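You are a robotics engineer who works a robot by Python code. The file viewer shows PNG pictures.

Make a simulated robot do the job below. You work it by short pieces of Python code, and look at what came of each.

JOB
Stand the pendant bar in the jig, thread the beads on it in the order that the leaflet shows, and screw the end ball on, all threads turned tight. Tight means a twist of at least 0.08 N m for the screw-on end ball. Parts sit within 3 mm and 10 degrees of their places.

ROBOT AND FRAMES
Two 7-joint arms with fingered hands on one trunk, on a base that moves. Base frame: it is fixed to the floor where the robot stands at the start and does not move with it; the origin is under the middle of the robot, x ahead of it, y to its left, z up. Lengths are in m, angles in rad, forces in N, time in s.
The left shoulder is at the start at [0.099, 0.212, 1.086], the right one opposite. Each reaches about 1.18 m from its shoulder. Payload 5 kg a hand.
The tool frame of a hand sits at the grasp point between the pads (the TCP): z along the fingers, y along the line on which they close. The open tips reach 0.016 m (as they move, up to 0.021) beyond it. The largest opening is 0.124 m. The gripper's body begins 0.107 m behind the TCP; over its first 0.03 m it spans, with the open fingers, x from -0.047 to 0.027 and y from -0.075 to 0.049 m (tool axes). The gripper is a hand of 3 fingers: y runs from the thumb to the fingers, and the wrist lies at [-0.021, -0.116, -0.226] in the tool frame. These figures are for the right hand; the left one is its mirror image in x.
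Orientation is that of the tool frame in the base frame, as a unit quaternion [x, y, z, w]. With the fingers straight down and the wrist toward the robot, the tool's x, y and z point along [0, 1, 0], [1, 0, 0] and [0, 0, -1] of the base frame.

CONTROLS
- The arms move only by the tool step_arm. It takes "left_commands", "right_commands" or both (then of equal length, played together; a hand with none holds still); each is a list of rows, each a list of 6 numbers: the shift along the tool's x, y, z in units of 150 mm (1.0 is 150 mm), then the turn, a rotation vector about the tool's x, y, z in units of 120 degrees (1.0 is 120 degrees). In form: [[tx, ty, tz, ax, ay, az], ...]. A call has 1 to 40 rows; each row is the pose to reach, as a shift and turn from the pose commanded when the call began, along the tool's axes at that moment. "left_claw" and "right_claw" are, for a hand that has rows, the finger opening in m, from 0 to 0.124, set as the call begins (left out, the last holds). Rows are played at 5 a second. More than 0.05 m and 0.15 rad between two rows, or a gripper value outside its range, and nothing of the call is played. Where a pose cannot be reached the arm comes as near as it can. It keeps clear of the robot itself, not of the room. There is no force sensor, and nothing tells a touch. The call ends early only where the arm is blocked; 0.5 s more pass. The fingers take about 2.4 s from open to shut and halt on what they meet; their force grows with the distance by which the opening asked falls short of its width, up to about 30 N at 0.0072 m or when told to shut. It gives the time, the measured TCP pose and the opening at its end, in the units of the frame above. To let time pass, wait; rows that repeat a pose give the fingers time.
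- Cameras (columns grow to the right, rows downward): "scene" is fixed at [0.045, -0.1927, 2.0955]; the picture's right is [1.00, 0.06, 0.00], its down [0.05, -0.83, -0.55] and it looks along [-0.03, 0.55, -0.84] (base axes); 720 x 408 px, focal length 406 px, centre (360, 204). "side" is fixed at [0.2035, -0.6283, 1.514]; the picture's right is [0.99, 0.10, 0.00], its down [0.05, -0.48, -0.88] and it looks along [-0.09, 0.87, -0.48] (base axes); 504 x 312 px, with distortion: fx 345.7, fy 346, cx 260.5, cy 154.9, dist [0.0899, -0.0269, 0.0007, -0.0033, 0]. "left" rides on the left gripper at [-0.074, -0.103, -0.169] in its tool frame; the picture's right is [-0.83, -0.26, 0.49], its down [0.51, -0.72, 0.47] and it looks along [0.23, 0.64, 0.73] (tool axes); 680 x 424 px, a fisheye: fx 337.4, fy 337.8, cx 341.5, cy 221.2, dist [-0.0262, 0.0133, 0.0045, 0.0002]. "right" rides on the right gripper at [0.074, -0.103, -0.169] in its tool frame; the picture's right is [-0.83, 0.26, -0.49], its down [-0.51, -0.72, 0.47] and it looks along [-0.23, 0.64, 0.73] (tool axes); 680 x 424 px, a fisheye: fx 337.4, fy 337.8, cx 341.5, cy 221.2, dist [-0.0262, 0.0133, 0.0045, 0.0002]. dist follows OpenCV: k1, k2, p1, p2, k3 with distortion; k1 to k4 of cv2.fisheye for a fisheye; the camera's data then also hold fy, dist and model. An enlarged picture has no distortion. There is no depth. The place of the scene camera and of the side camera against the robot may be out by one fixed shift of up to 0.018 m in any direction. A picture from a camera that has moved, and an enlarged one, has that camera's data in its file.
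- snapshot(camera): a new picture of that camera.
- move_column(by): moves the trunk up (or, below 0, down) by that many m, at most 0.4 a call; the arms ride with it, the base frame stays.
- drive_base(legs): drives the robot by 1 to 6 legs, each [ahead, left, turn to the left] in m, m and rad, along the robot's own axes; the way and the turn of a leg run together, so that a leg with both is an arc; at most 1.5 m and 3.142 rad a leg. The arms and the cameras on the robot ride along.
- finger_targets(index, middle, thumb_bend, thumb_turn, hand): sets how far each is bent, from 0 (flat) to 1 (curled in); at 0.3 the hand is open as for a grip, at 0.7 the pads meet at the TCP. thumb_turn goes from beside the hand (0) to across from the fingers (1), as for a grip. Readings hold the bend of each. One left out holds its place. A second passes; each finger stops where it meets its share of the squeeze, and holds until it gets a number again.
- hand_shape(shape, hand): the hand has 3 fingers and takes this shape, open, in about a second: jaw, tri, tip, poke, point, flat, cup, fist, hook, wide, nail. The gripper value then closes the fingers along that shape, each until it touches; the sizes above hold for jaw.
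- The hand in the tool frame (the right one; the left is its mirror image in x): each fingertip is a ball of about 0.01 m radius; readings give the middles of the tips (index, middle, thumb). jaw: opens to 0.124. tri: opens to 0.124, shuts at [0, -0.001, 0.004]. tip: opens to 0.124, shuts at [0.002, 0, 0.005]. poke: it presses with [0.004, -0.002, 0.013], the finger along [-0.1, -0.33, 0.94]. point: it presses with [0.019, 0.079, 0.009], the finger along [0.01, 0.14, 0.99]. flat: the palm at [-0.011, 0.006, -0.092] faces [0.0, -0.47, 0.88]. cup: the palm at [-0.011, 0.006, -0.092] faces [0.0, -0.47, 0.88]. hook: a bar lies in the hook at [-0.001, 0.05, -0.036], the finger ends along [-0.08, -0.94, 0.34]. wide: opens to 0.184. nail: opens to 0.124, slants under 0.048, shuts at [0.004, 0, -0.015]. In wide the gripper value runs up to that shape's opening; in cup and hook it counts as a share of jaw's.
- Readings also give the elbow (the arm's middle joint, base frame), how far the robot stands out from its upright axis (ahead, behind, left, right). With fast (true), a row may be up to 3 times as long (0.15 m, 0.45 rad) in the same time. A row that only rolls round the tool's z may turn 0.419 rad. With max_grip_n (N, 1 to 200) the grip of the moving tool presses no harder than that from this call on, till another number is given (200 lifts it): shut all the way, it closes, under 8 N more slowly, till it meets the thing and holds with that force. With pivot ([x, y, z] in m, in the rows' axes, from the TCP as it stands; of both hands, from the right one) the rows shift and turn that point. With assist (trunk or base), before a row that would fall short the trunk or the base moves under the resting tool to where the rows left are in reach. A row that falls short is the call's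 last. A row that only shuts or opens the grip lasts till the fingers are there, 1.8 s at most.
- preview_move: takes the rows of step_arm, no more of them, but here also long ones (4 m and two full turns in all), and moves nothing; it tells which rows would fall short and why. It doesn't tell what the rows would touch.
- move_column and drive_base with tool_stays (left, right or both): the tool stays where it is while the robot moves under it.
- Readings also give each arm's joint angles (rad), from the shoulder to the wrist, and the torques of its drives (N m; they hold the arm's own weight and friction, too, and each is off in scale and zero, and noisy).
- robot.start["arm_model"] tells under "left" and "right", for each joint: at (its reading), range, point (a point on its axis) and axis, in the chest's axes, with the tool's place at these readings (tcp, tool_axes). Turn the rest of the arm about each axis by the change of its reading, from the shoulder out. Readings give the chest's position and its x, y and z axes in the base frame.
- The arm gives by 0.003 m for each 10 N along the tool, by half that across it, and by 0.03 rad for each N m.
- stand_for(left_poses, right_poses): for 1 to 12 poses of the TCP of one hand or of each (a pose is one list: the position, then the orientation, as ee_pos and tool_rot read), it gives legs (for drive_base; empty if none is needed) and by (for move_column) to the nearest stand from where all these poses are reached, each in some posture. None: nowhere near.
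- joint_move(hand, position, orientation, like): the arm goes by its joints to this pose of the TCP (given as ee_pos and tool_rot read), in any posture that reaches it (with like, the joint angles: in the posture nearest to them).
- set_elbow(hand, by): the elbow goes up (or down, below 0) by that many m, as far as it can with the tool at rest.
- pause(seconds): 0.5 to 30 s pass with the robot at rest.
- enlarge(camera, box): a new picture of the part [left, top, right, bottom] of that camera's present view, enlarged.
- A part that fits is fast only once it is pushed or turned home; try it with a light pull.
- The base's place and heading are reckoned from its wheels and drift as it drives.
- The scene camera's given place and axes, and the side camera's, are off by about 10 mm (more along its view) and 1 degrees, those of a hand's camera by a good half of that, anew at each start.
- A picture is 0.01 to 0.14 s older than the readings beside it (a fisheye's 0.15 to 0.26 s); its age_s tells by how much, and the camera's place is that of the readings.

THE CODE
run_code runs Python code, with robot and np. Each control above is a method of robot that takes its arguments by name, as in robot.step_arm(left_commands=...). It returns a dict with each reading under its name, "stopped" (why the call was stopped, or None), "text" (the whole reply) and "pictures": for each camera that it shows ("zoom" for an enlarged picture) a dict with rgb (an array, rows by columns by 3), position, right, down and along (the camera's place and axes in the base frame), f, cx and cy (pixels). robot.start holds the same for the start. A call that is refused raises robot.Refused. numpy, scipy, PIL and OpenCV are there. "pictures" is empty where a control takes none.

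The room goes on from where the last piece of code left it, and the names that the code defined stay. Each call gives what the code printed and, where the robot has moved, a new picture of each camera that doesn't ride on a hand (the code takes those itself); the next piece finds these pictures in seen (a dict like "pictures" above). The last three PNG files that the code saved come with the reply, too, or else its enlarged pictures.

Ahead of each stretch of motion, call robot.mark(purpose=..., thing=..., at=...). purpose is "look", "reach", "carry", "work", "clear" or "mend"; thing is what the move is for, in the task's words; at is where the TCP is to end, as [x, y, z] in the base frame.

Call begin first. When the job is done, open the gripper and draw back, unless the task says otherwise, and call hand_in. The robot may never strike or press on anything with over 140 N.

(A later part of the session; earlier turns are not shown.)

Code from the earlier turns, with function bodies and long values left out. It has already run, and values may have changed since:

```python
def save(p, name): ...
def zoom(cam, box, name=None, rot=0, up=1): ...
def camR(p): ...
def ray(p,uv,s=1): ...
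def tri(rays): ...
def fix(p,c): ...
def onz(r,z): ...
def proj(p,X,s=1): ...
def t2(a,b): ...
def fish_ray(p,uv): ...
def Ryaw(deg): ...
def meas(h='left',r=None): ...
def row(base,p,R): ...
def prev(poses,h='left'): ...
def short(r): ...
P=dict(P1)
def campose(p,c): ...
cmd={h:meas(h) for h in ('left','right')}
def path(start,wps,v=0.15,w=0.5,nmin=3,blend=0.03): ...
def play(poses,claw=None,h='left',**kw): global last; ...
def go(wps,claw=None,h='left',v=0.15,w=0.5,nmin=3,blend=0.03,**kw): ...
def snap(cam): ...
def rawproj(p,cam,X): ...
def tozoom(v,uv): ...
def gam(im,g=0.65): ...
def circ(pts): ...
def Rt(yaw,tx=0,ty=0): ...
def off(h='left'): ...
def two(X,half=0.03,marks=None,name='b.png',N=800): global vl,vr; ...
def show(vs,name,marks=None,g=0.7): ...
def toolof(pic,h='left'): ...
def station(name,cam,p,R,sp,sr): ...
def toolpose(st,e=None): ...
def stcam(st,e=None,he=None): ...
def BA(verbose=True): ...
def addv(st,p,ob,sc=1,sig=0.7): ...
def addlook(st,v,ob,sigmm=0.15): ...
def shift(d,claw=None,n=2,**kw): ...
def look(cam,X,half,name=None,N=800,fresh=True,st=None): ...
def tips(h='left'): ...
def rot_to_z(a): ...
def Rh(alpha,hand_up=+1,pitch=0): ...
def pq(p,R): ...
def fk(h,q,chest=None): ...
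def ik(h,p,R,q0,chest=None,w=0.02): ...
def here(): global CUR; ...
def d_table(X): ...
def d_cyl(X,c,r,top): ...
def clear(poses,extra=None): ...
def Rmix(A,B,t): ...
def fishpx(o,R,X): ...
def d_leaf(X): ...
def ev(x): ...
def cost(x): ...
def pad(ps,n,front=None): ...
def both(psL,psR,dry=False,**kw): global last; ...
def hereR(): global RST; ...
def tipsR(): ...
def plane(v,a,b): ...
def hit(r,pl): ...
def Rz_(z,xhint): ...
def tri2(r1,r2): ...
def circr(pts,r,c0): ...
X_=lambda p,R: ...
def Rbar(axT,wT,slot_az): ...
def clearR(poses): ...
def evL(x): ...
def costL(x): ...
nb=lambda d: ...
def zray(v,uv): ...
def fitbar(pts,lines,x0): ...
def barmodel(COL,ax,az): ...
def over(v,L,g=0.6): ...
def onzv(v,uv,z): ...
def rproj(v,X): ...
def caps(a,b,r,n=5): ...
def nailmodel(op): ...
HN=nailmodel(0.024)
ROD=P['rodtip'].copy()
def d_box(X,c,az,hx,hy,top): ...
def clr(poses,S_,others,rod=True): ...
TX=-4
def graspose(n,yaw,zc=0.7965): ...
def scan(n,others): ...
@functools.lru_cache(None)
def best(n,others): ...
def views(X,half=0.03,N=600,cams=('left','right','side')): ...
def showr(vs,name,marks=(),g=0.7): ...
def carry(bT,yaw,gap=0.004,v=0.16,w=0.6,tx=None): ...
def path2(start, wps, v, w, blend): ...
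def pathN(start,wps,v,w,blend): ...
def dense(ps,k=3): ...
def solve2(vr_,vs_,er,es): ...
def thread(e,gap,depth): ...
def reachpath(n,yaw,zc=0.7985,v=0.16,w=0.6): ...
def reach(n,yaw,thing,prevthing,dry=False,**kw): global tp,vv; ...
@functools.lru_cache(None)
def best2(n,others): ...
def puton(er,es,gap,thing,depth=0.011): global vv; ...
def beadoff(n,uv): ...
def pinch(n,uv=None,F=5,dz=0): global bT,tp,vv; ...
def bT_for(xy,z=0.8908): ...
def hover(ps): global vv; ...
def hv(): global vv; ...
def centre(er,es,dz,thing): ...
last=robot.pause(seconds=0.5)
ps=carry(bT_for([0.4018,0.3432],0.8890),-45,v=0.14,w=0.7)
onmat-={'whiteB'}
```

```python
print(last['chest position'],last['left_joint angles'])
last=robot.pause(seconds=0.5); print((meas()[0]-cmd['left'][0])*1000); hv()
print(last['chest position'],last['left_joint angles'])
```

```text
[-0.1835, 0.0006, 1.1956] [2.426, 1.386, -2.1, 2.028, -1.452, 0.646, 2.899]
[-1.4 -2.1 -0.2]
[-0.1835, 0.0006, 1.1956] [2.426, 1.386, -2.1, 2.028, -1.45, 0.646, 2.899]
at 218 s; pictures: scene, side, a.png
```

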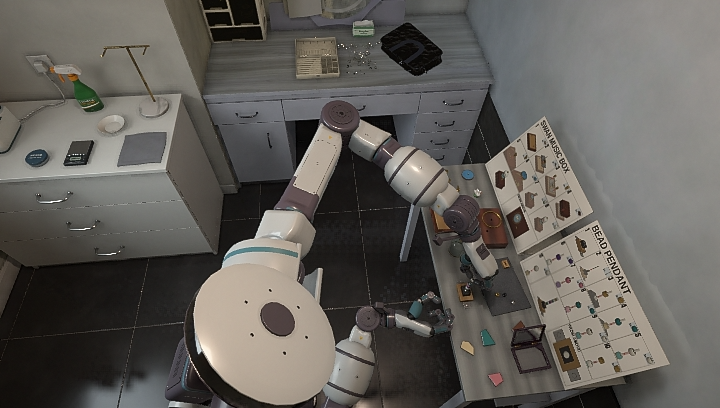

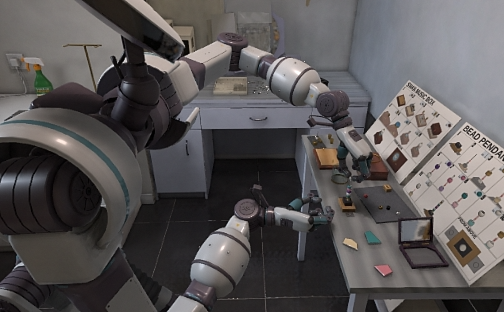

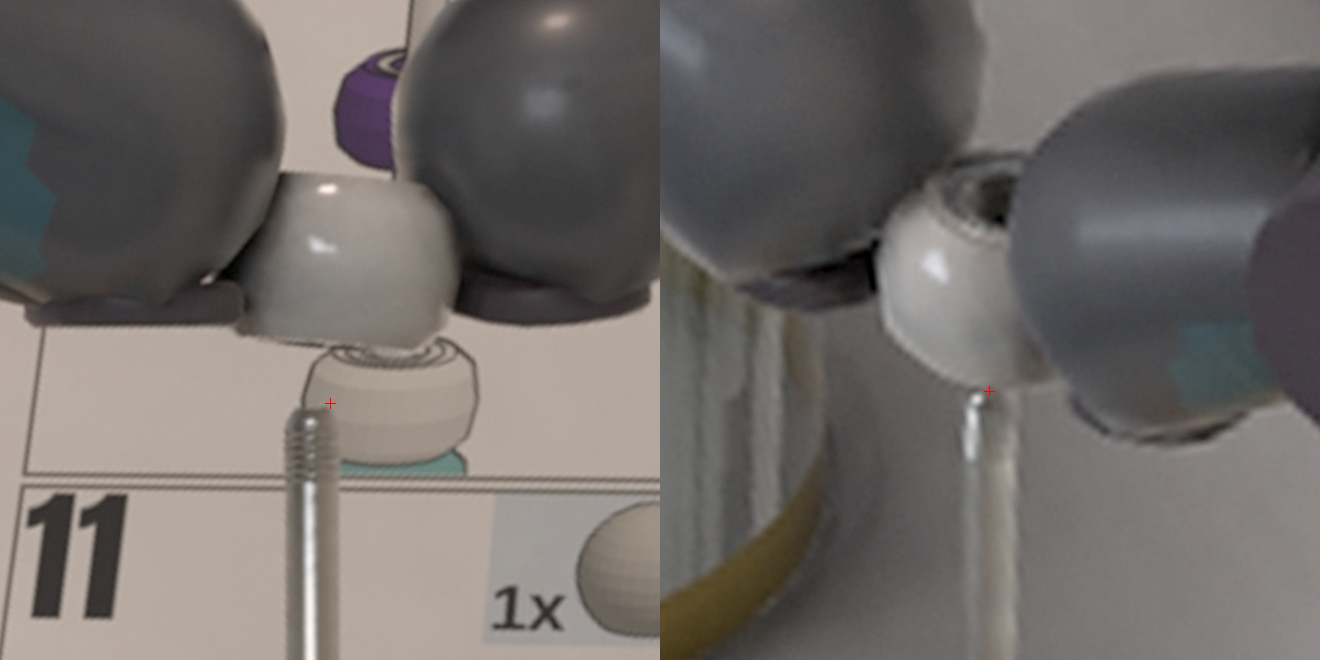

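```python
puton(0,0,0.0034,'white bead')
for y in list(range(-95,-50,5)): print(y,clr([graspose('goldB',y,0.798)],HN,onmat-{'goldB'}))
```

```text
[ 0. -0.]
t 219.9 stopped None pos [0.4006 0.3418 0.8755] err mm [-1.2 -1.4  0.9] rot err mrad [-4.3167  1.1861  1.123 ] gap 0.005 tips [[-0.0058, 0.0112, -0.0139], [0.0124, -0.004, -0.0655], [-0.004, -0.0162, -0.0158]]
-95 {'black': (0.0092, 0, 30), 'ball': (0.0192, 0, 31), 'red': (0.0252, 0, 20)}
-90 {'black': (0.009, 0, 30), 'ball': (0.0176, 0, 32), 'red': (0.0212, 0, 20)}
-85 {'black': (0.0089, 0, 30), 'ball': (0.0161, 0, 32), 'red': (0.0174, 0, 20)}
-80 {'black': (0.0089, 0, 30), 'red': (0.0139, 0, 20), 'ball': (0.0141, 0, 34)}
-75 {'black': (0.0089, 0, 30), 'red': (0.0108, 0, 20), 'ball': (0.0125, 0, 34)}
-70 {'red': (0.0083, 0, 20), 'black': (0.0089, 0, 30), 'ball': (0.0113, 0, 34)}
-65 {'red': (0.0066, 0, 23), 'black': (0.0089, 0, 30), 'ball': (0.0098, 0, 6)}
-60 {'red': (0.0047, 0, 23), 'ball': (0.0062, 0, 6), 'black': (0.0082, 0, 0)}
-55 {'ball': (0.0028, 0, 6), 'red': (0.0037, 0, 23), 'black': (0.0063, 0, 0)}
at 220 s; pictures: scene, side, a.png
```

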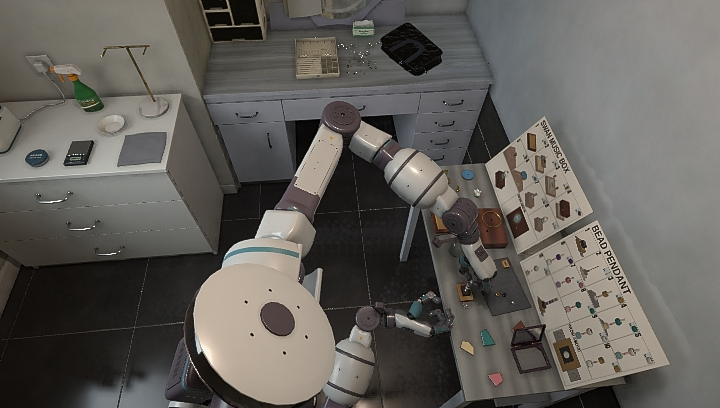

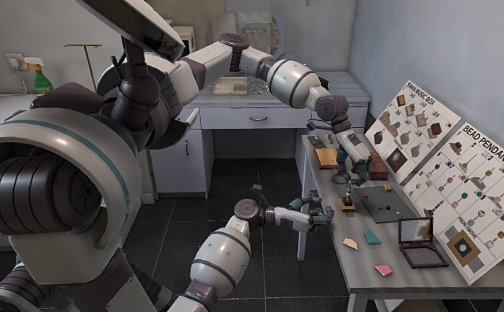

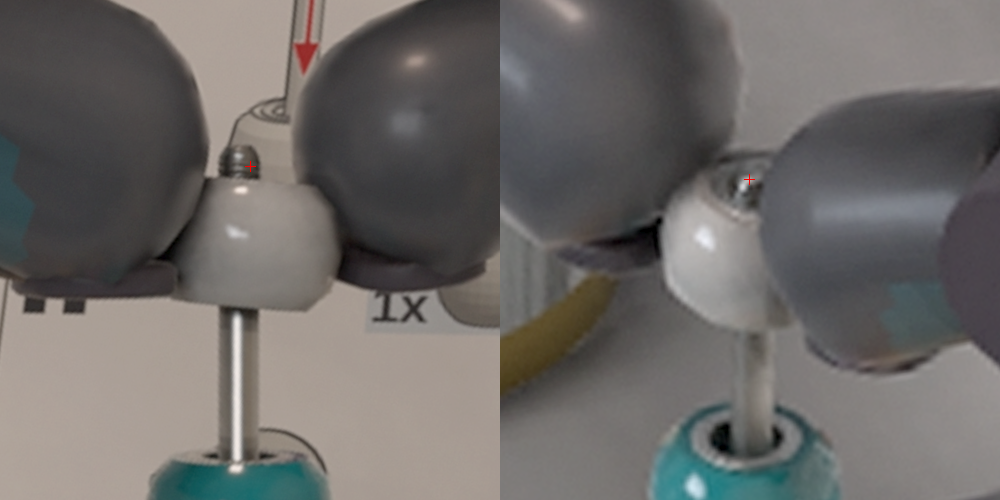

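```python
OFF=np.array([-0.0020,-0.0005,0.0003])
reach('goldB',-74,'gold spacer','white bead',v=0.14,w=0.7,zc=0.7982)
```

```text
13 {'black': (0.0091, 38, 30), 'rod': (0.0096, 0, 15), 'red': (0.0103, 38, 20)}
every row is in reach
t 221.3 stopped None pos [0.4006 0.3416 0.8753] err mm [-1.2 -1.6  0.7] rot err mrad [-2.4701  1.9511  1.1498] gap 0.0242 tips [[-0.0045, 0.022, -0.0153], [0.0131, -0.0038, -0.0572], [-0.0022, -0.0229, -0.0165]]
t 224.4 stopped None pos [0.5089 0.3362 0.7829] err mm [-1.8026 -0.391   0.3227] rot err mrad [-1.0565  1.3639 -6.2701] gap 0.0242 tips [[-0.0045, 0.022, -0.0153], [0.0131, -0.0038, -0.0572], [-0.0022, -0.0229, -0.0165]]
L74 tool at [0.5086 0.336  0.7833] read-cmd [-2.1935 -0.6215  1.114 ]
pinch - bead, by readings [-0.0634  0.0004  4.6173]
at 224 s; pictures: scene, side, a.png, b.png
```

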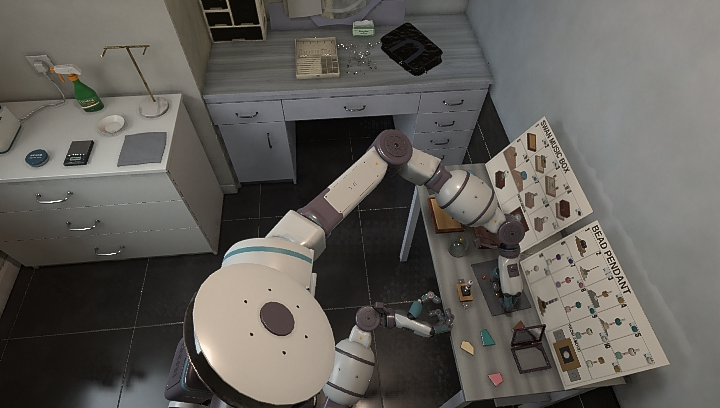

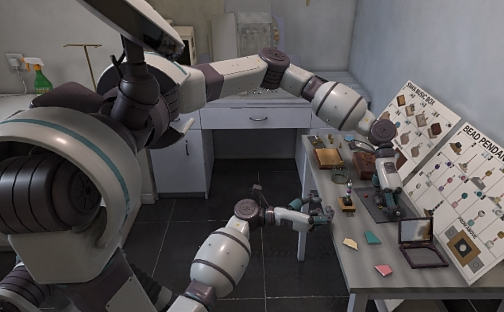

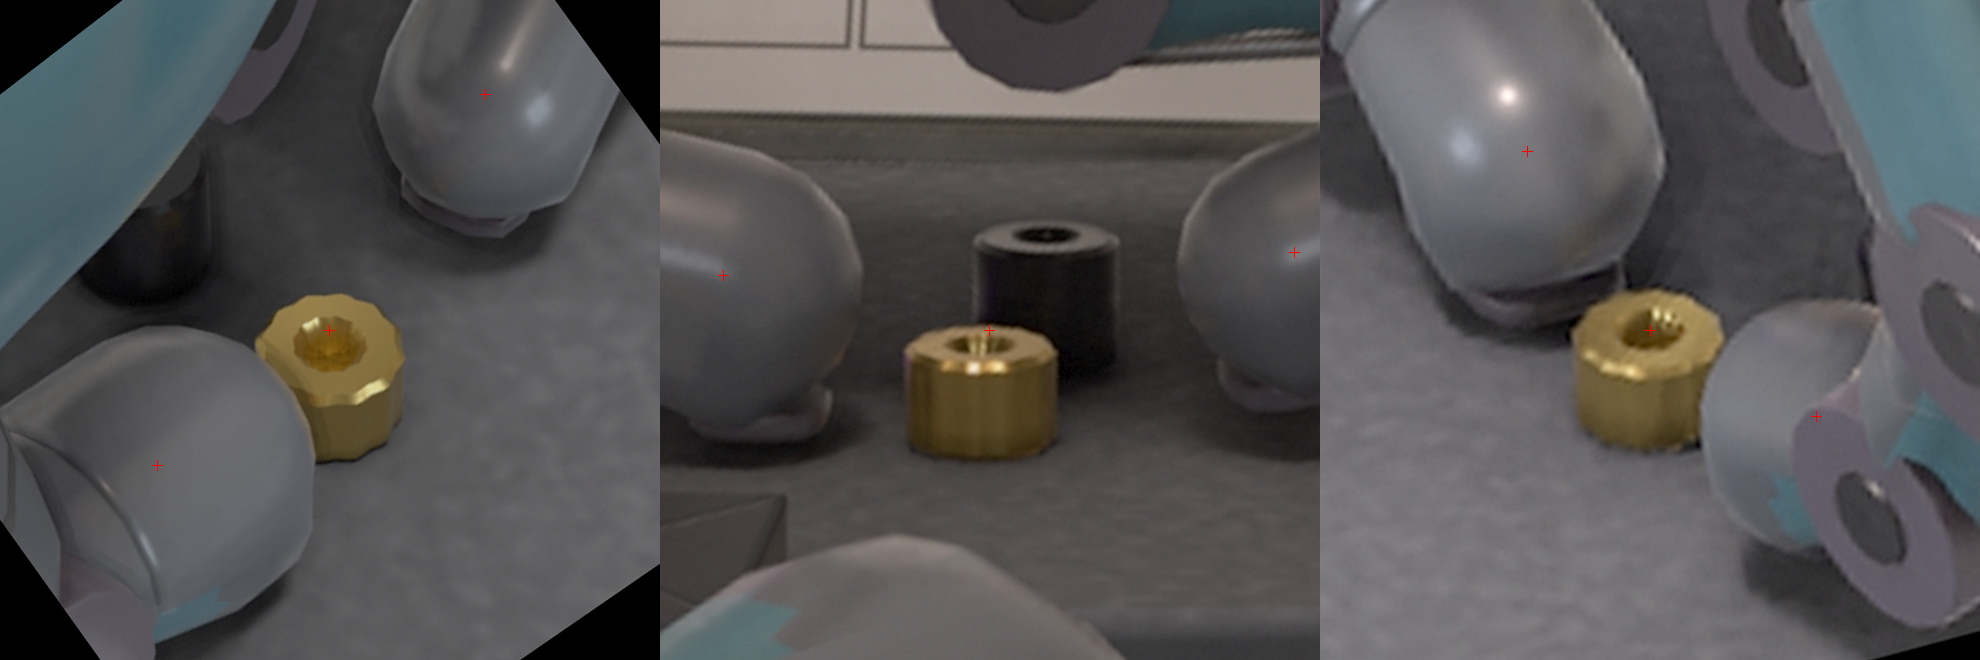

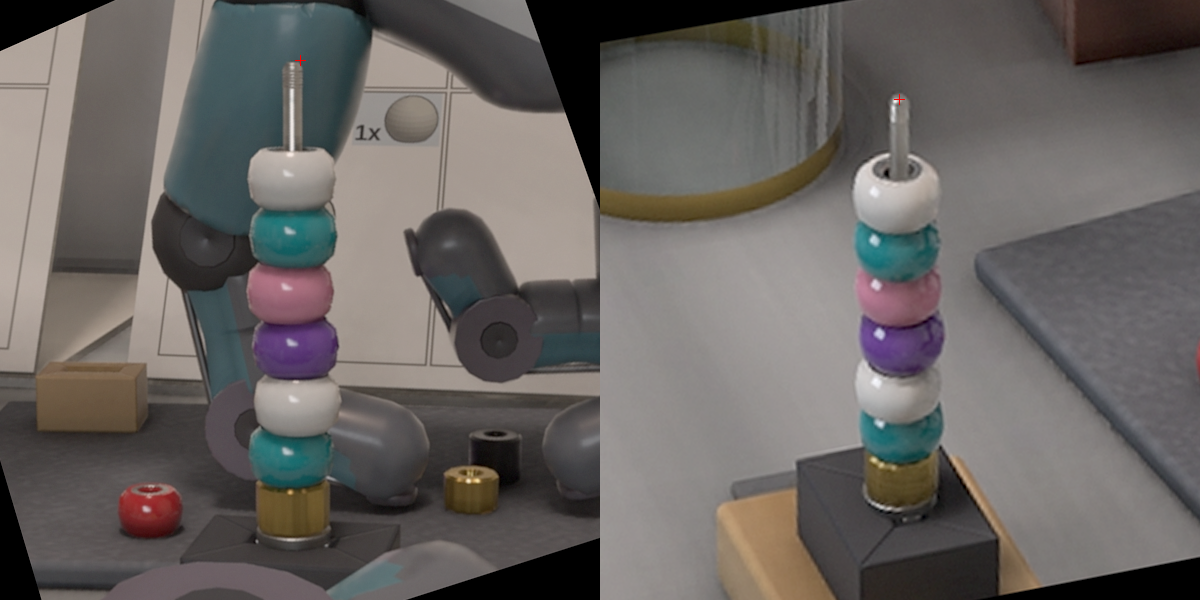

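```python
pinch('goldB',None,dz=-0.0007)
```

```text
t 224.8 stopped None pos [0.5088 0.3364 0.7831] err mm [-1.9026 -0.191   1.2227] rot err mrad [-1.0565  1.3639 -6.2701] gap 0.0242 tips [[-0.0045, 0.022, -0.0153], [0.0131, -0.0038, -0.0572], [-0.0022, -0.0229, -0.0165]]
t 226.7 stopped None pos [0.5102 0.3359 0.785 ] err mm [-0.5026 -0.691   3.1227] rot err mrad [-3.0359  1.0857 -6.2796] gap 0.0034 tips [[-0.0065, 0.0096, -0.014], [0.0119, -0.0056, -0.0667], [-0.0034, -0.0156, -0.0162]]
L75 tool at [0.509  0.3359 0.7835] read-cmd [-1.423  -0.8075  2.969 ]
[-0.0006  0.0007  0.0044]
at 227 s; pictures: scene, side, a.png
```

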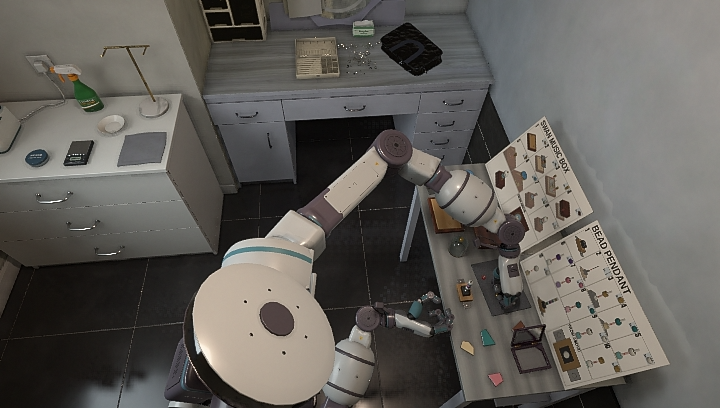

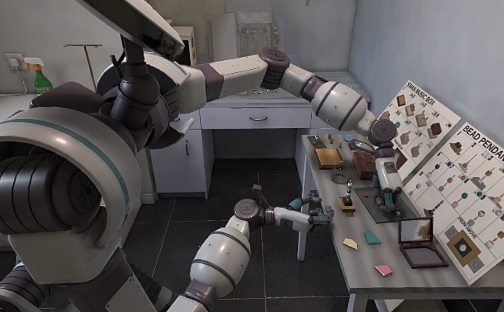

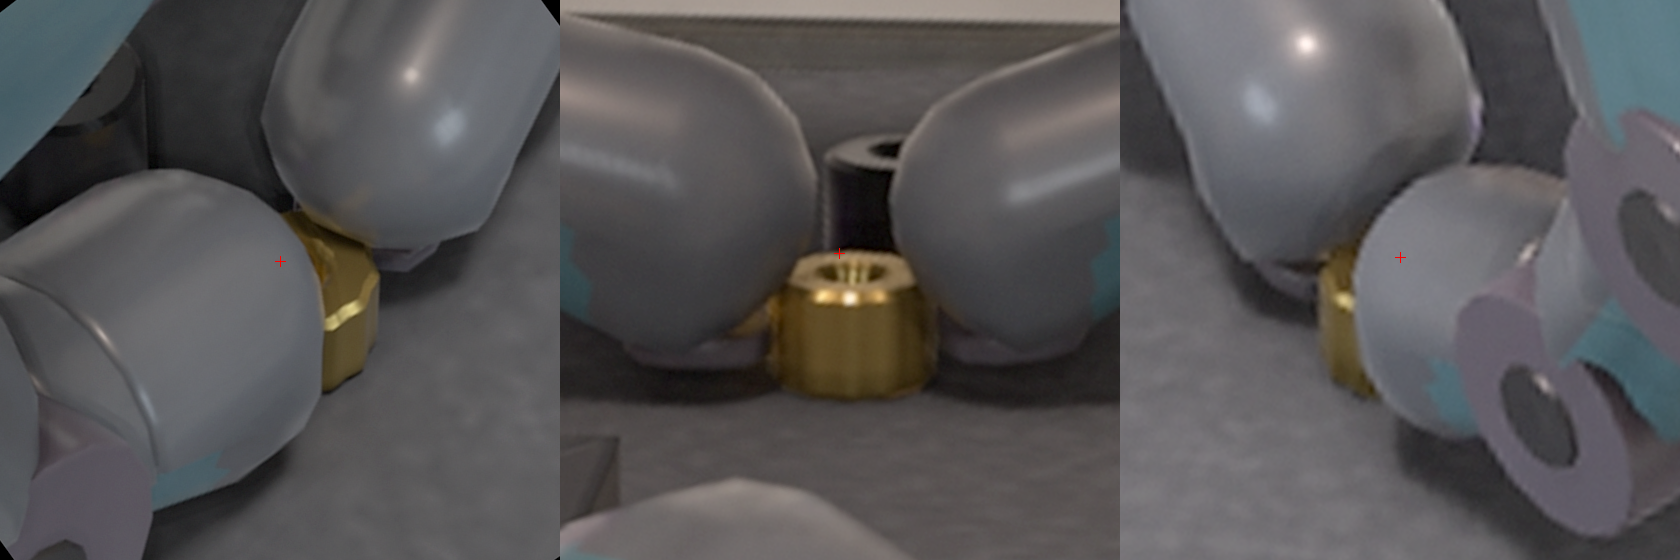

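```python
ps=carry(bT_for([0.4023,0.3440],0.8892),-45,v=0.13,w=0.7)
onmat-={'goldB'}
robot.mark(purpose='carry',thing='gold spacer',at=[float(x) for x in ps[-1][0]])
hover(ps)
```

```text
14 {'black': (0.0088, 0, 0), 'rod': (0.0107, 41, 15), 'ball': (0.0127, 0, 34)} every row is in reach
t 230.0 stopped None pos [0.4007 0.3428 0.8888] err mm [-1.6 -1.2 -0.4] rot err mrad [-4.963   2.9301 -3.3993] gap 0.0024 tips [[-0.0065, 0.0096, -0.014], [0.0119, -0.0035, -0.0697], [-0.0034, -0.0156, -0.0162]]
at 230 s; pictures: scene, side, a.png
```

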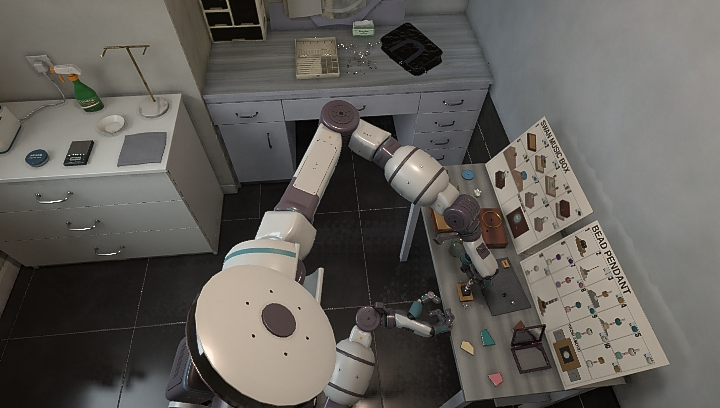

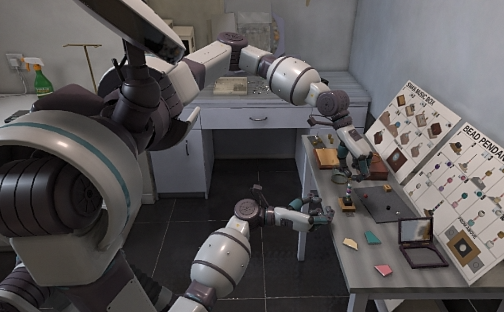

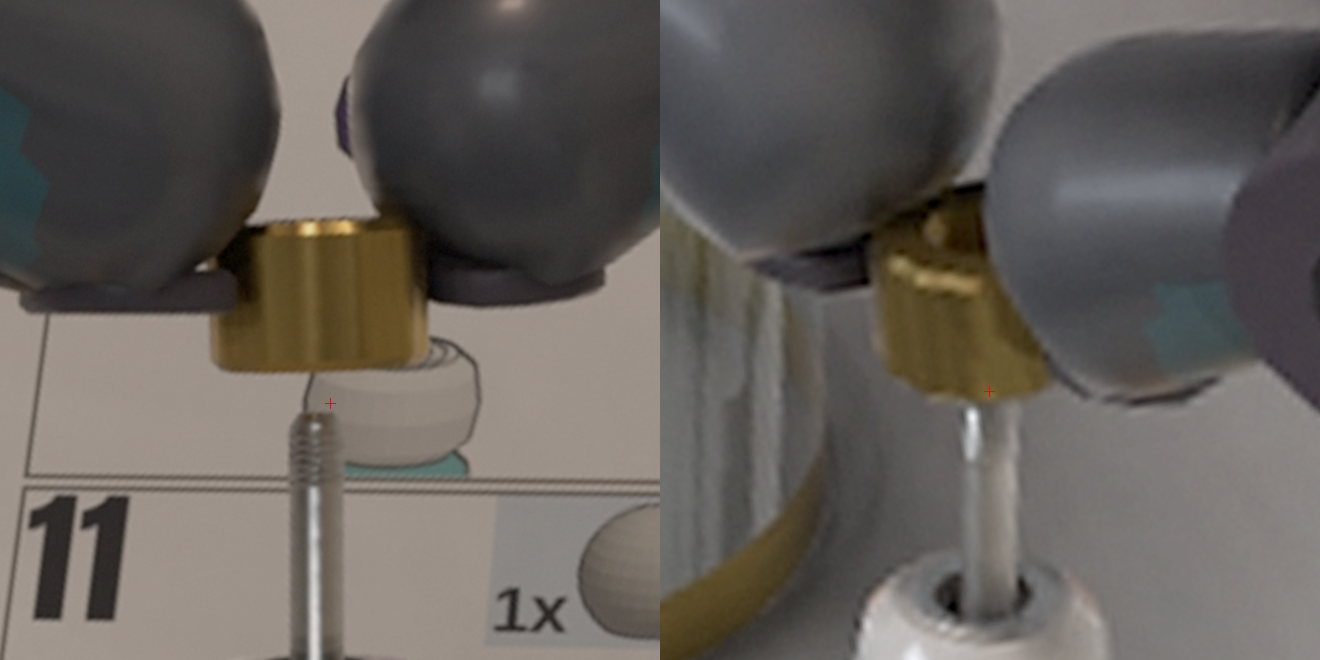

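```python
puton(-6,-3,0.0023,'gold spacer',depth=0.0105)
def turnrows(c,y0,y1,z0,z1,bc,step=8,tx=None):
    n=int(np.ceil(abs(y1-y0)/step)); o=[]
    for i in range(1,n+1):
        t=i/n; Rr=Rt(y0+(y1-y0)*t,TX if tx is None else tx); o.append((np.r_[c[:2],z0+(z1-z0)*t]-Rr@bc,Rr))
    return o
bc=np.array([-0.005,-0.003,-0.009]); cc=ROD+[0.0017,0.0007,0.004]
for y1 in (-200,-260,-330):
    print(y1,prev(turnrows(cc,-45,y1,cc[2],cc[2],bc),'left')['text'].split('\n')[0][:260])
print(prev(turnrows(cc,-45,40,cc[2],cc[2],bc,5),'left')['text'].split('\n')[0][:260])
for y in list(range(-110,10,10)): print(y,clr([graspose('ball',y,0.798)],HN,onmat-{'ball'}))
```

```text
[-0.1044  0.3102]
t 231.5 stopped None pos [0.4017 0.342  0.877 ] err mm [-0.7044 -1.6898  0.6   ] rot err mrad [-4.963   2.9301 -3.3993] gap 0.0024 tips [[-0.0065, 0.0096, -0.014], [0.0119, -0.0035, -0.0697], [-0.0034, -0.0156, -0.0162]]
-200 every row is in reach
-260 left hand would fall short: row 23, 24, 25, 26, 27 (row 23: the arm would meet the other arm; short by 0.0 m and 2.356 rad; another posture of the arm reaches the last pose; with assist the robot looks for a place from which the rows are in reach)
-330 left hand would fall short: row 23, 24, 25, 26, 27, 28, 29, 30, 31, 32, 33, 34, 35, 36 (row 23: joint 3, 7 at its end (1 is at the shoulder); short by 0.001 m and 3.054 rad; another posture of the arm reaches the last pose; with assist the robot looks for a pl
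left hand would fall short: row 10, 11, 12, 13, 14, 15, 16, 17 (row 10: the arm would meet the other arm; short by 0.001 m and 0.14 rad; another posture of the arm reaches the last pose; with assist the robot looks for a place from which the rows are in reach)
-110 {'black': (0.017, 0, 15), 'leaf': (0.0353, 0, 41), 'mirror': (0.0392, 0, 11)}
-100 {'black': (0.0133, 0, 15), 'mirror': (0.034, 0, 11), 'leaf': (0.0473, 0, 22)}
-90 {'black': (0.0096, 0, 15), 'mirror': (0.0304, 0, 11), 'holder': (0.0526, 0, 27)}
-80 {'black': (0.0052, 0, 16), 'mirror': (0.0285, 0, 11), 'holder': (0.0511, 0, 27)}
-70 {'black': (0.0003, 0, 16), 'mirror': (0.0284, 0, 11), 'leaf': (0.0505, 0, 34)}
-60 {'black': (-0.0046, 0, 17), 'mirror': (0.0301, 0, 11), 'leaf': (0.0459, 0, 34)}
-50 {'black': (-0.0078, 0, 16), 'mirror': (0.0334, 0, 11), 'rod': (0.0408, 0, 42)}
-40 {'black': (-0.0087, 0, 16), 'mirror': (0.0384, 0, 11), 'rod': (0.0385, 0, 42)}
-30 {'black': (-0.0077, 0, 17), 'leaf': (0.0374, 0, 6), 'mirror': (0.0449, 0, 11)}
-20 {'black': (-0.0039, 0, 16), 'leaf': (0.0346, 0, 6), 'mirror': (0.0532, 0, 11)}
-10 {'black': (0.0008, 0, 16), 'leaf': (0.0323, 0, 11), 'rod': (0.048, 0, 41)}
0 {'black': (0.0056, 0, 16), 'leaf': (0.0301, 0, 11), 'rod': (0.0448, 0, 40)}
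at 232 s; pictures: scene, side, a.png
```

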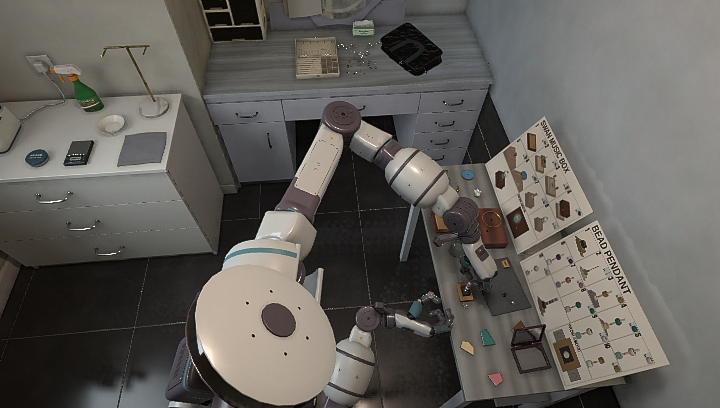

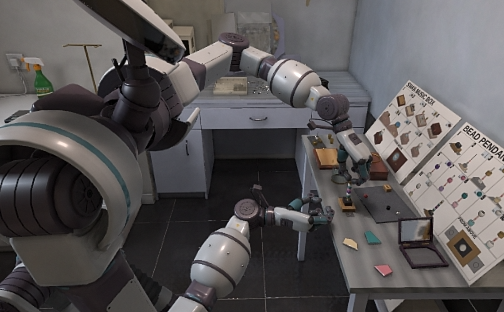

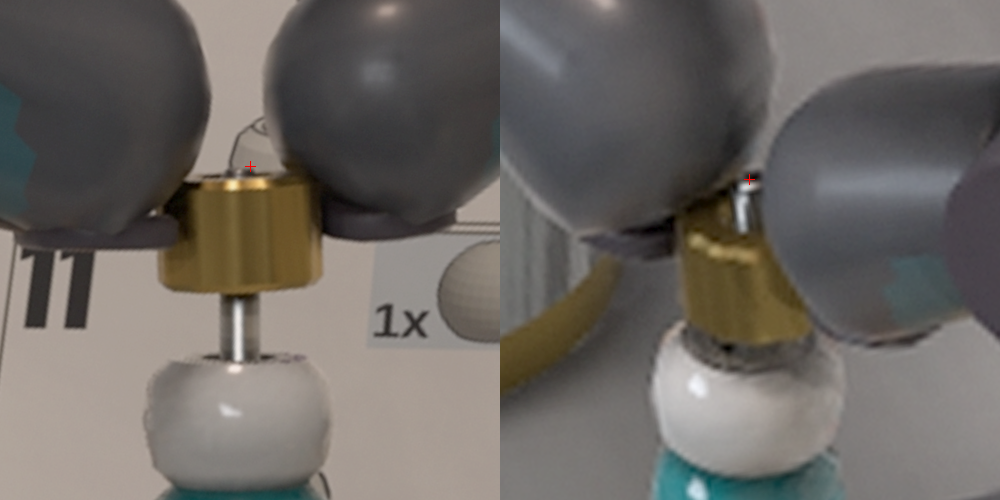

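```python
reach('ball',-90,'end ball','gold spacer',v=0.15,w=0.7,zc=0.798)
```

```text
15 {'black': (0.0096, 44, 15), 'rod': (0.0101, 0, 15), 'mirror': (0.0304, 38, 11)}
every row is in reach
t 233.2 stopped None pos [0.4016 0.3421 0.8771] err mm [-0.8044 -1.5898  0.7   ] rot err mrad [-4.9878  2.9934 -1.5523] gap 0.024 tips [[-0.004, 0.0216, -0.0139], [0.0118, -0.0037, -0.0568], [-0.0034, -0.0226, -0.0156]]
t 236.6 stopped None pos [0.5542 0.3099 0.7827] err mm [-3.6904 -0.5275  0.3227] rot err mrad [-2.2277  0.0698  1.9995] gap 0.0242 tips [[-0.004, 0.0216, -0.0139], [0.0118, -0.0037, -0.0568], [-0.0034, -0.0226, -0.0156]]
L76 tool at [0.555  0.31   0.7828] read-cmd [-3.7584 -0.303   0.5529]
pinch - bead, by readings [-0.8795  0.1168  6.9989]
at 237 s; pictures: scene, side, a.png, b.png
```

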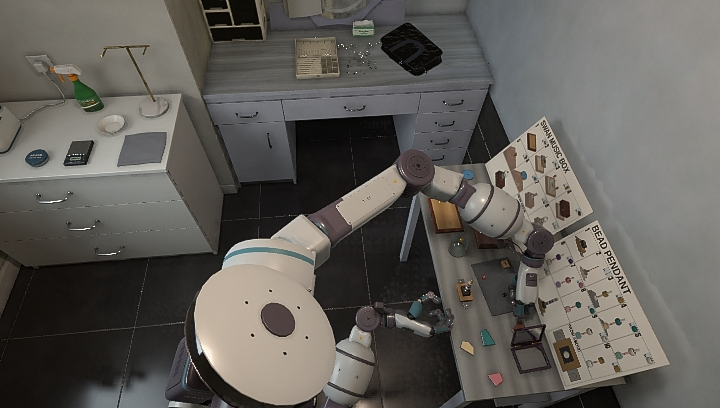

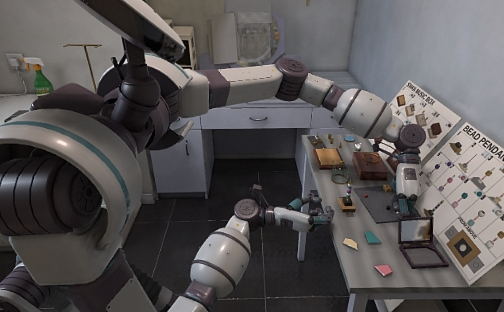

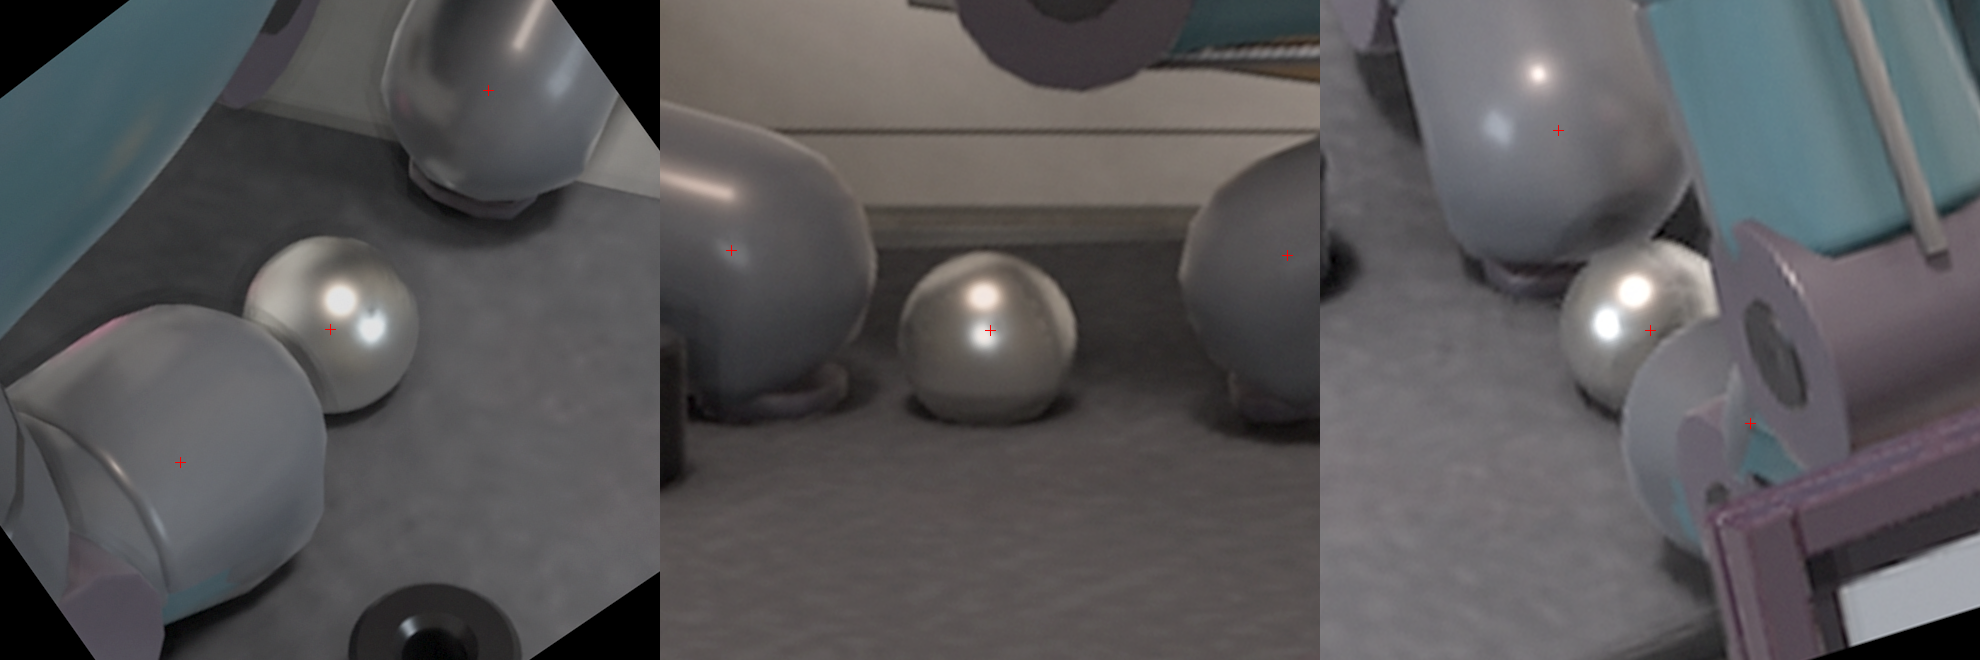

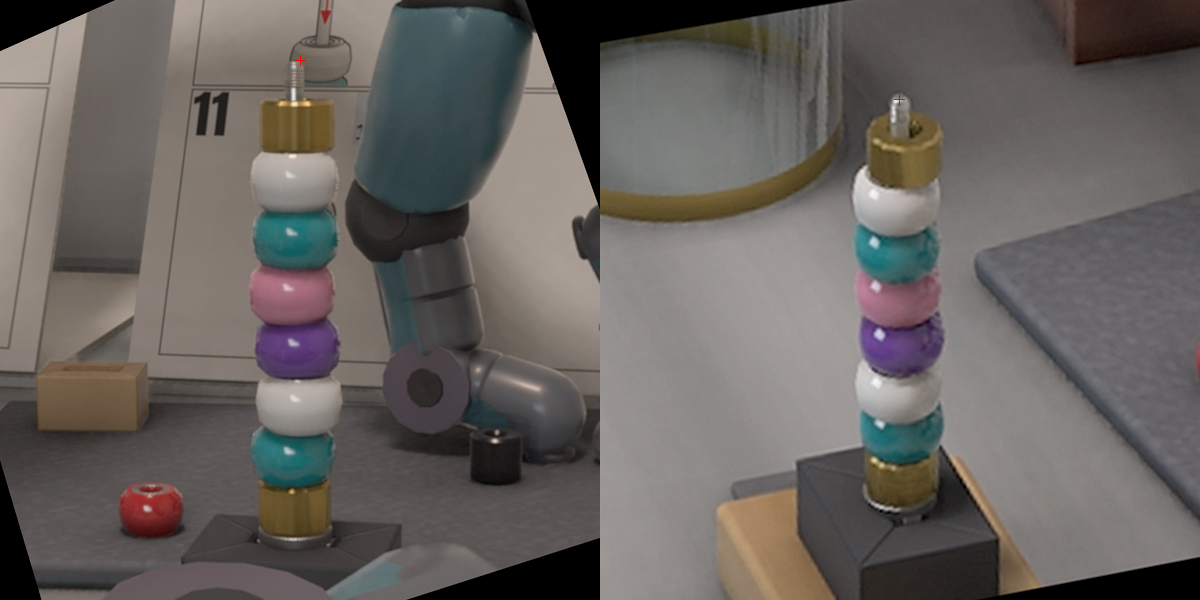

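```python
o_,X_=beadoff('ball',(331,324)); print(o_*1000)
pc0,Rc0=cmd['left']
play([(pc0+[0.0012,0.0007,0.0002],Rc0)]*2)
here()
vv=views(P['n_ball'],0.026,660)
showr(vv,'b.png',[P['n_ball']])
```

```text
[1.1437 0.1899 7.03  ]
t 237.1 stopped None pos [0.5578 0.3101 0.7844] err mm [-1.2904 -1.0275  1.8227] rot err mrad [-2.2277  0.0698  1.9995] gap 0.0242 tips [[-0.004, 0.0216, -0.0139], [0.0118, -0.0037, -0.0568], [-0.0034, -0.0226, -0.0156]]
L77 tool at [0.557  0.3104 0.7836] read-cmd [-2.1158 -0.8609  1.6781]
at 237 s; pictures: scene, side, b.png
```

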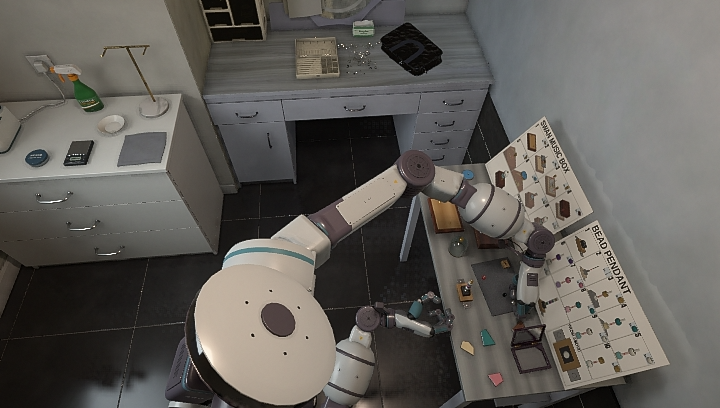

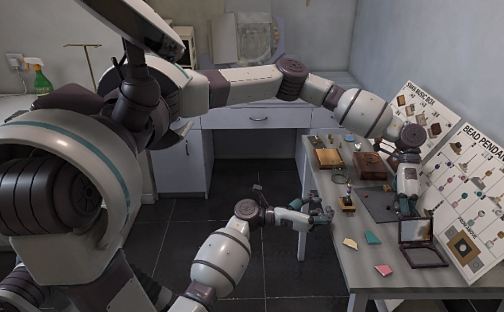

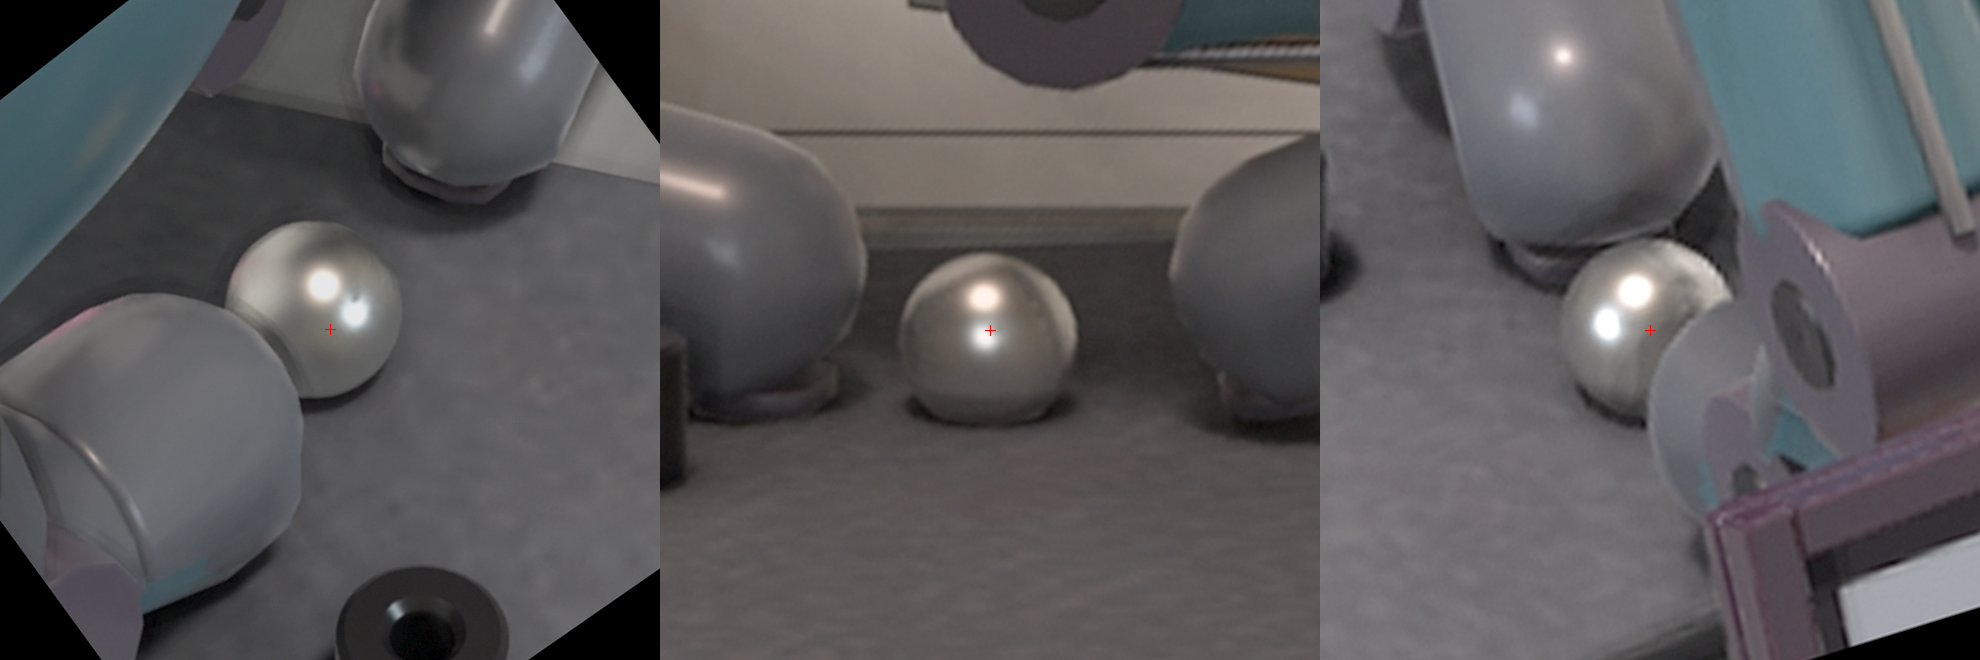

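```python
pinch('ball',None)
```

```text
t 239.1 stopped None pos [0.5568 0.3102 0.7841] err mm [-2.2904 -0.9275  1.5227] rot err mrad [-2.2277  0.0698  1.9995] gap 0.0043 tips [[-0.0058, 0.0111, -0.0139], [0.0118, -0.0051, -0.0674], [-0.0032, -0.0164, -0.0155]]
L78 tool at [0.5567 0.3103 0.7836] read-cmd [-2.878  -1.1008  1.7135]
[0.0006 0.001  0.0069]
at 239 s; pictures: scene, side, a.png
```

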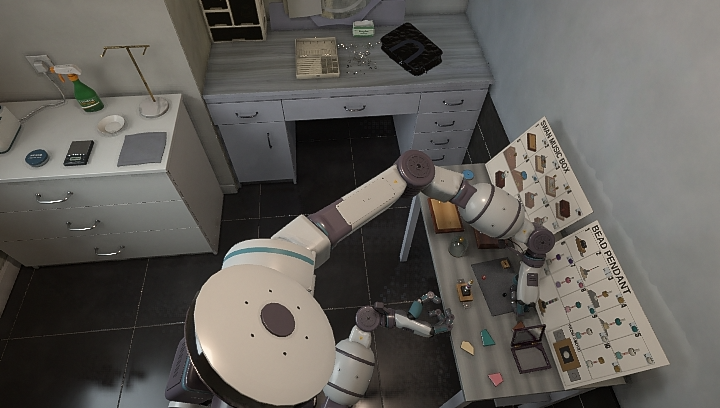

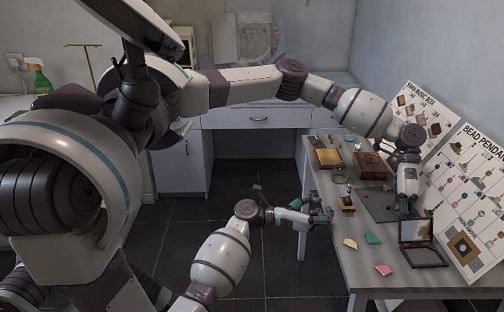

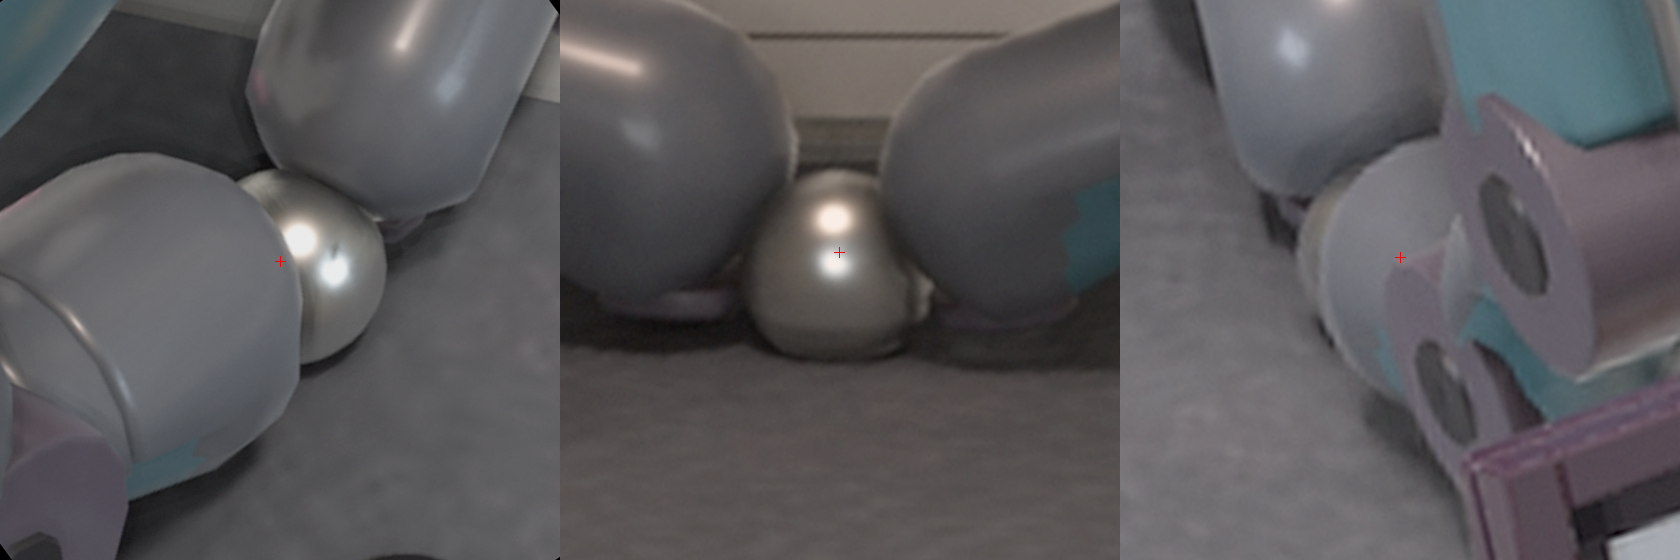

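```python
ps=carry(bT_for([0.4029,0.3449],0.8912),-45,v=0.13,w=0.6)
onmat-={'ball'}
robot.mark(purpose='carry',thing='end ball',at=[float(x) for x in ps[-1][0]])
hover(ps+[ps[-1]])
```

```text
19 {'black': (0.0117, 0, 16), 'rod': (0.0126, 56, 15), 'mirror': (0.0385, 8, 11)} every row is in reach
t 243.4 stopped None pos [0.4012 0.3441 0.893 ] err mm [-1.7 -0.8  1.8] rot err mrad [-2.7744  8.0919 -5.3238] gap 0.0036 tips [[-0.0058, 0.0111, -0.0139], [0.0122, -0.0036, -0.0683], [-0.0032, -0.0164, -0.0155]]
at 243 s; pictures: scene, side, a.png
```

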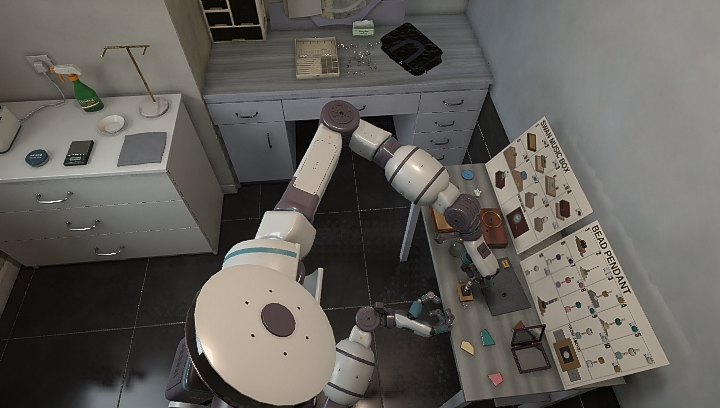

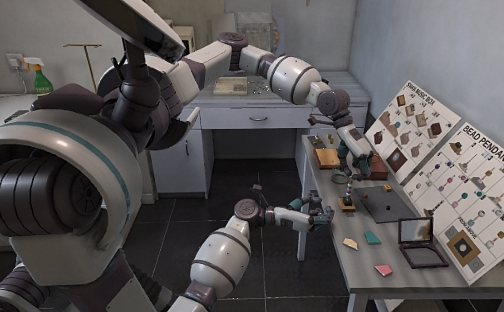

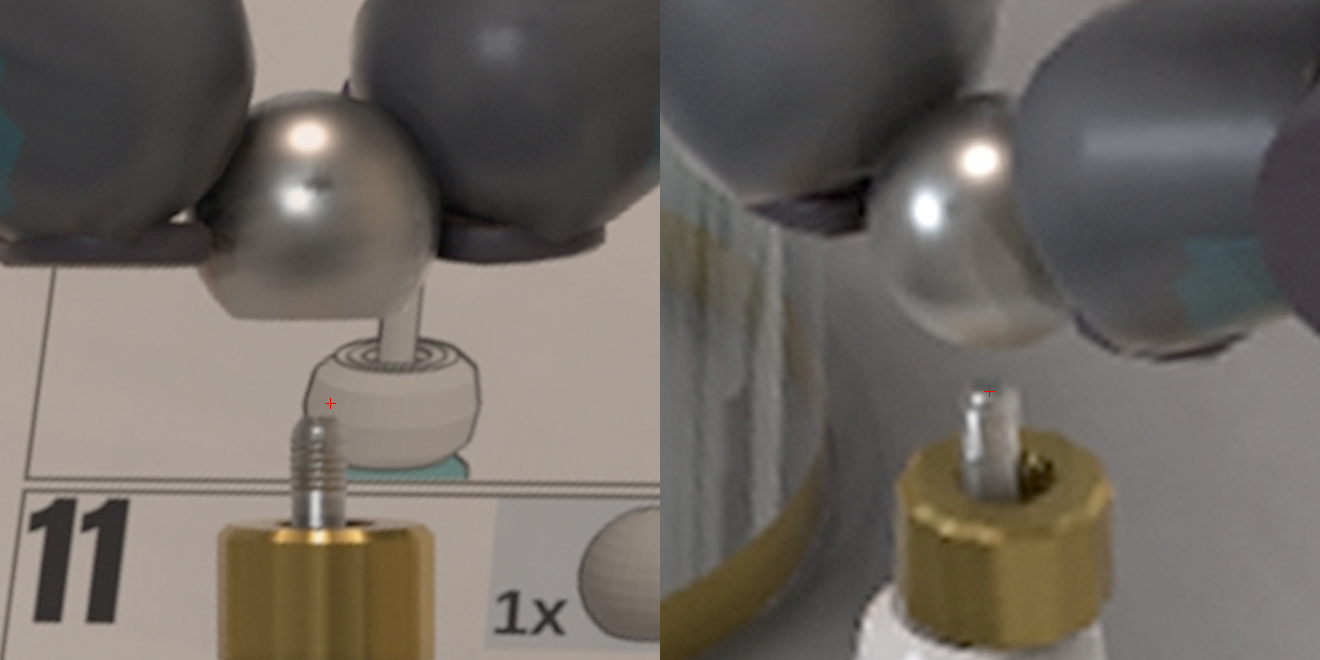

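```python
pc0,Rc0=cmd['left']
e=np.array([-0.0001,0.0006])
ps=[(pc0+np.r_[-e*t,z],Rc0) for t,z in [(0.5,-0.0015),(1,-0.0034),(1,-0.0042),(1,-0.0042),(1,-0.0042)]]
play(ps); hv(); print(last['left_joint torques'])
```

```text
t 244.5 stopped None pos [0.402  0.3421 0.8871] err mm [-1.  -2.2  0.1] rot err mrad [-2.7744  8.0919 -5.3238] gap 0.0036 tips [[-0.0058, 0.0111, -0.0139], [0.0122, -0.0036, -0.0683], [-0.0032, -0.0164, -0.0155]]
[16.67, -7.27, 16.65, 0.7, 0.52, -0.86, 0.53]
at 245 s; pictures: scene, side, a.png
```

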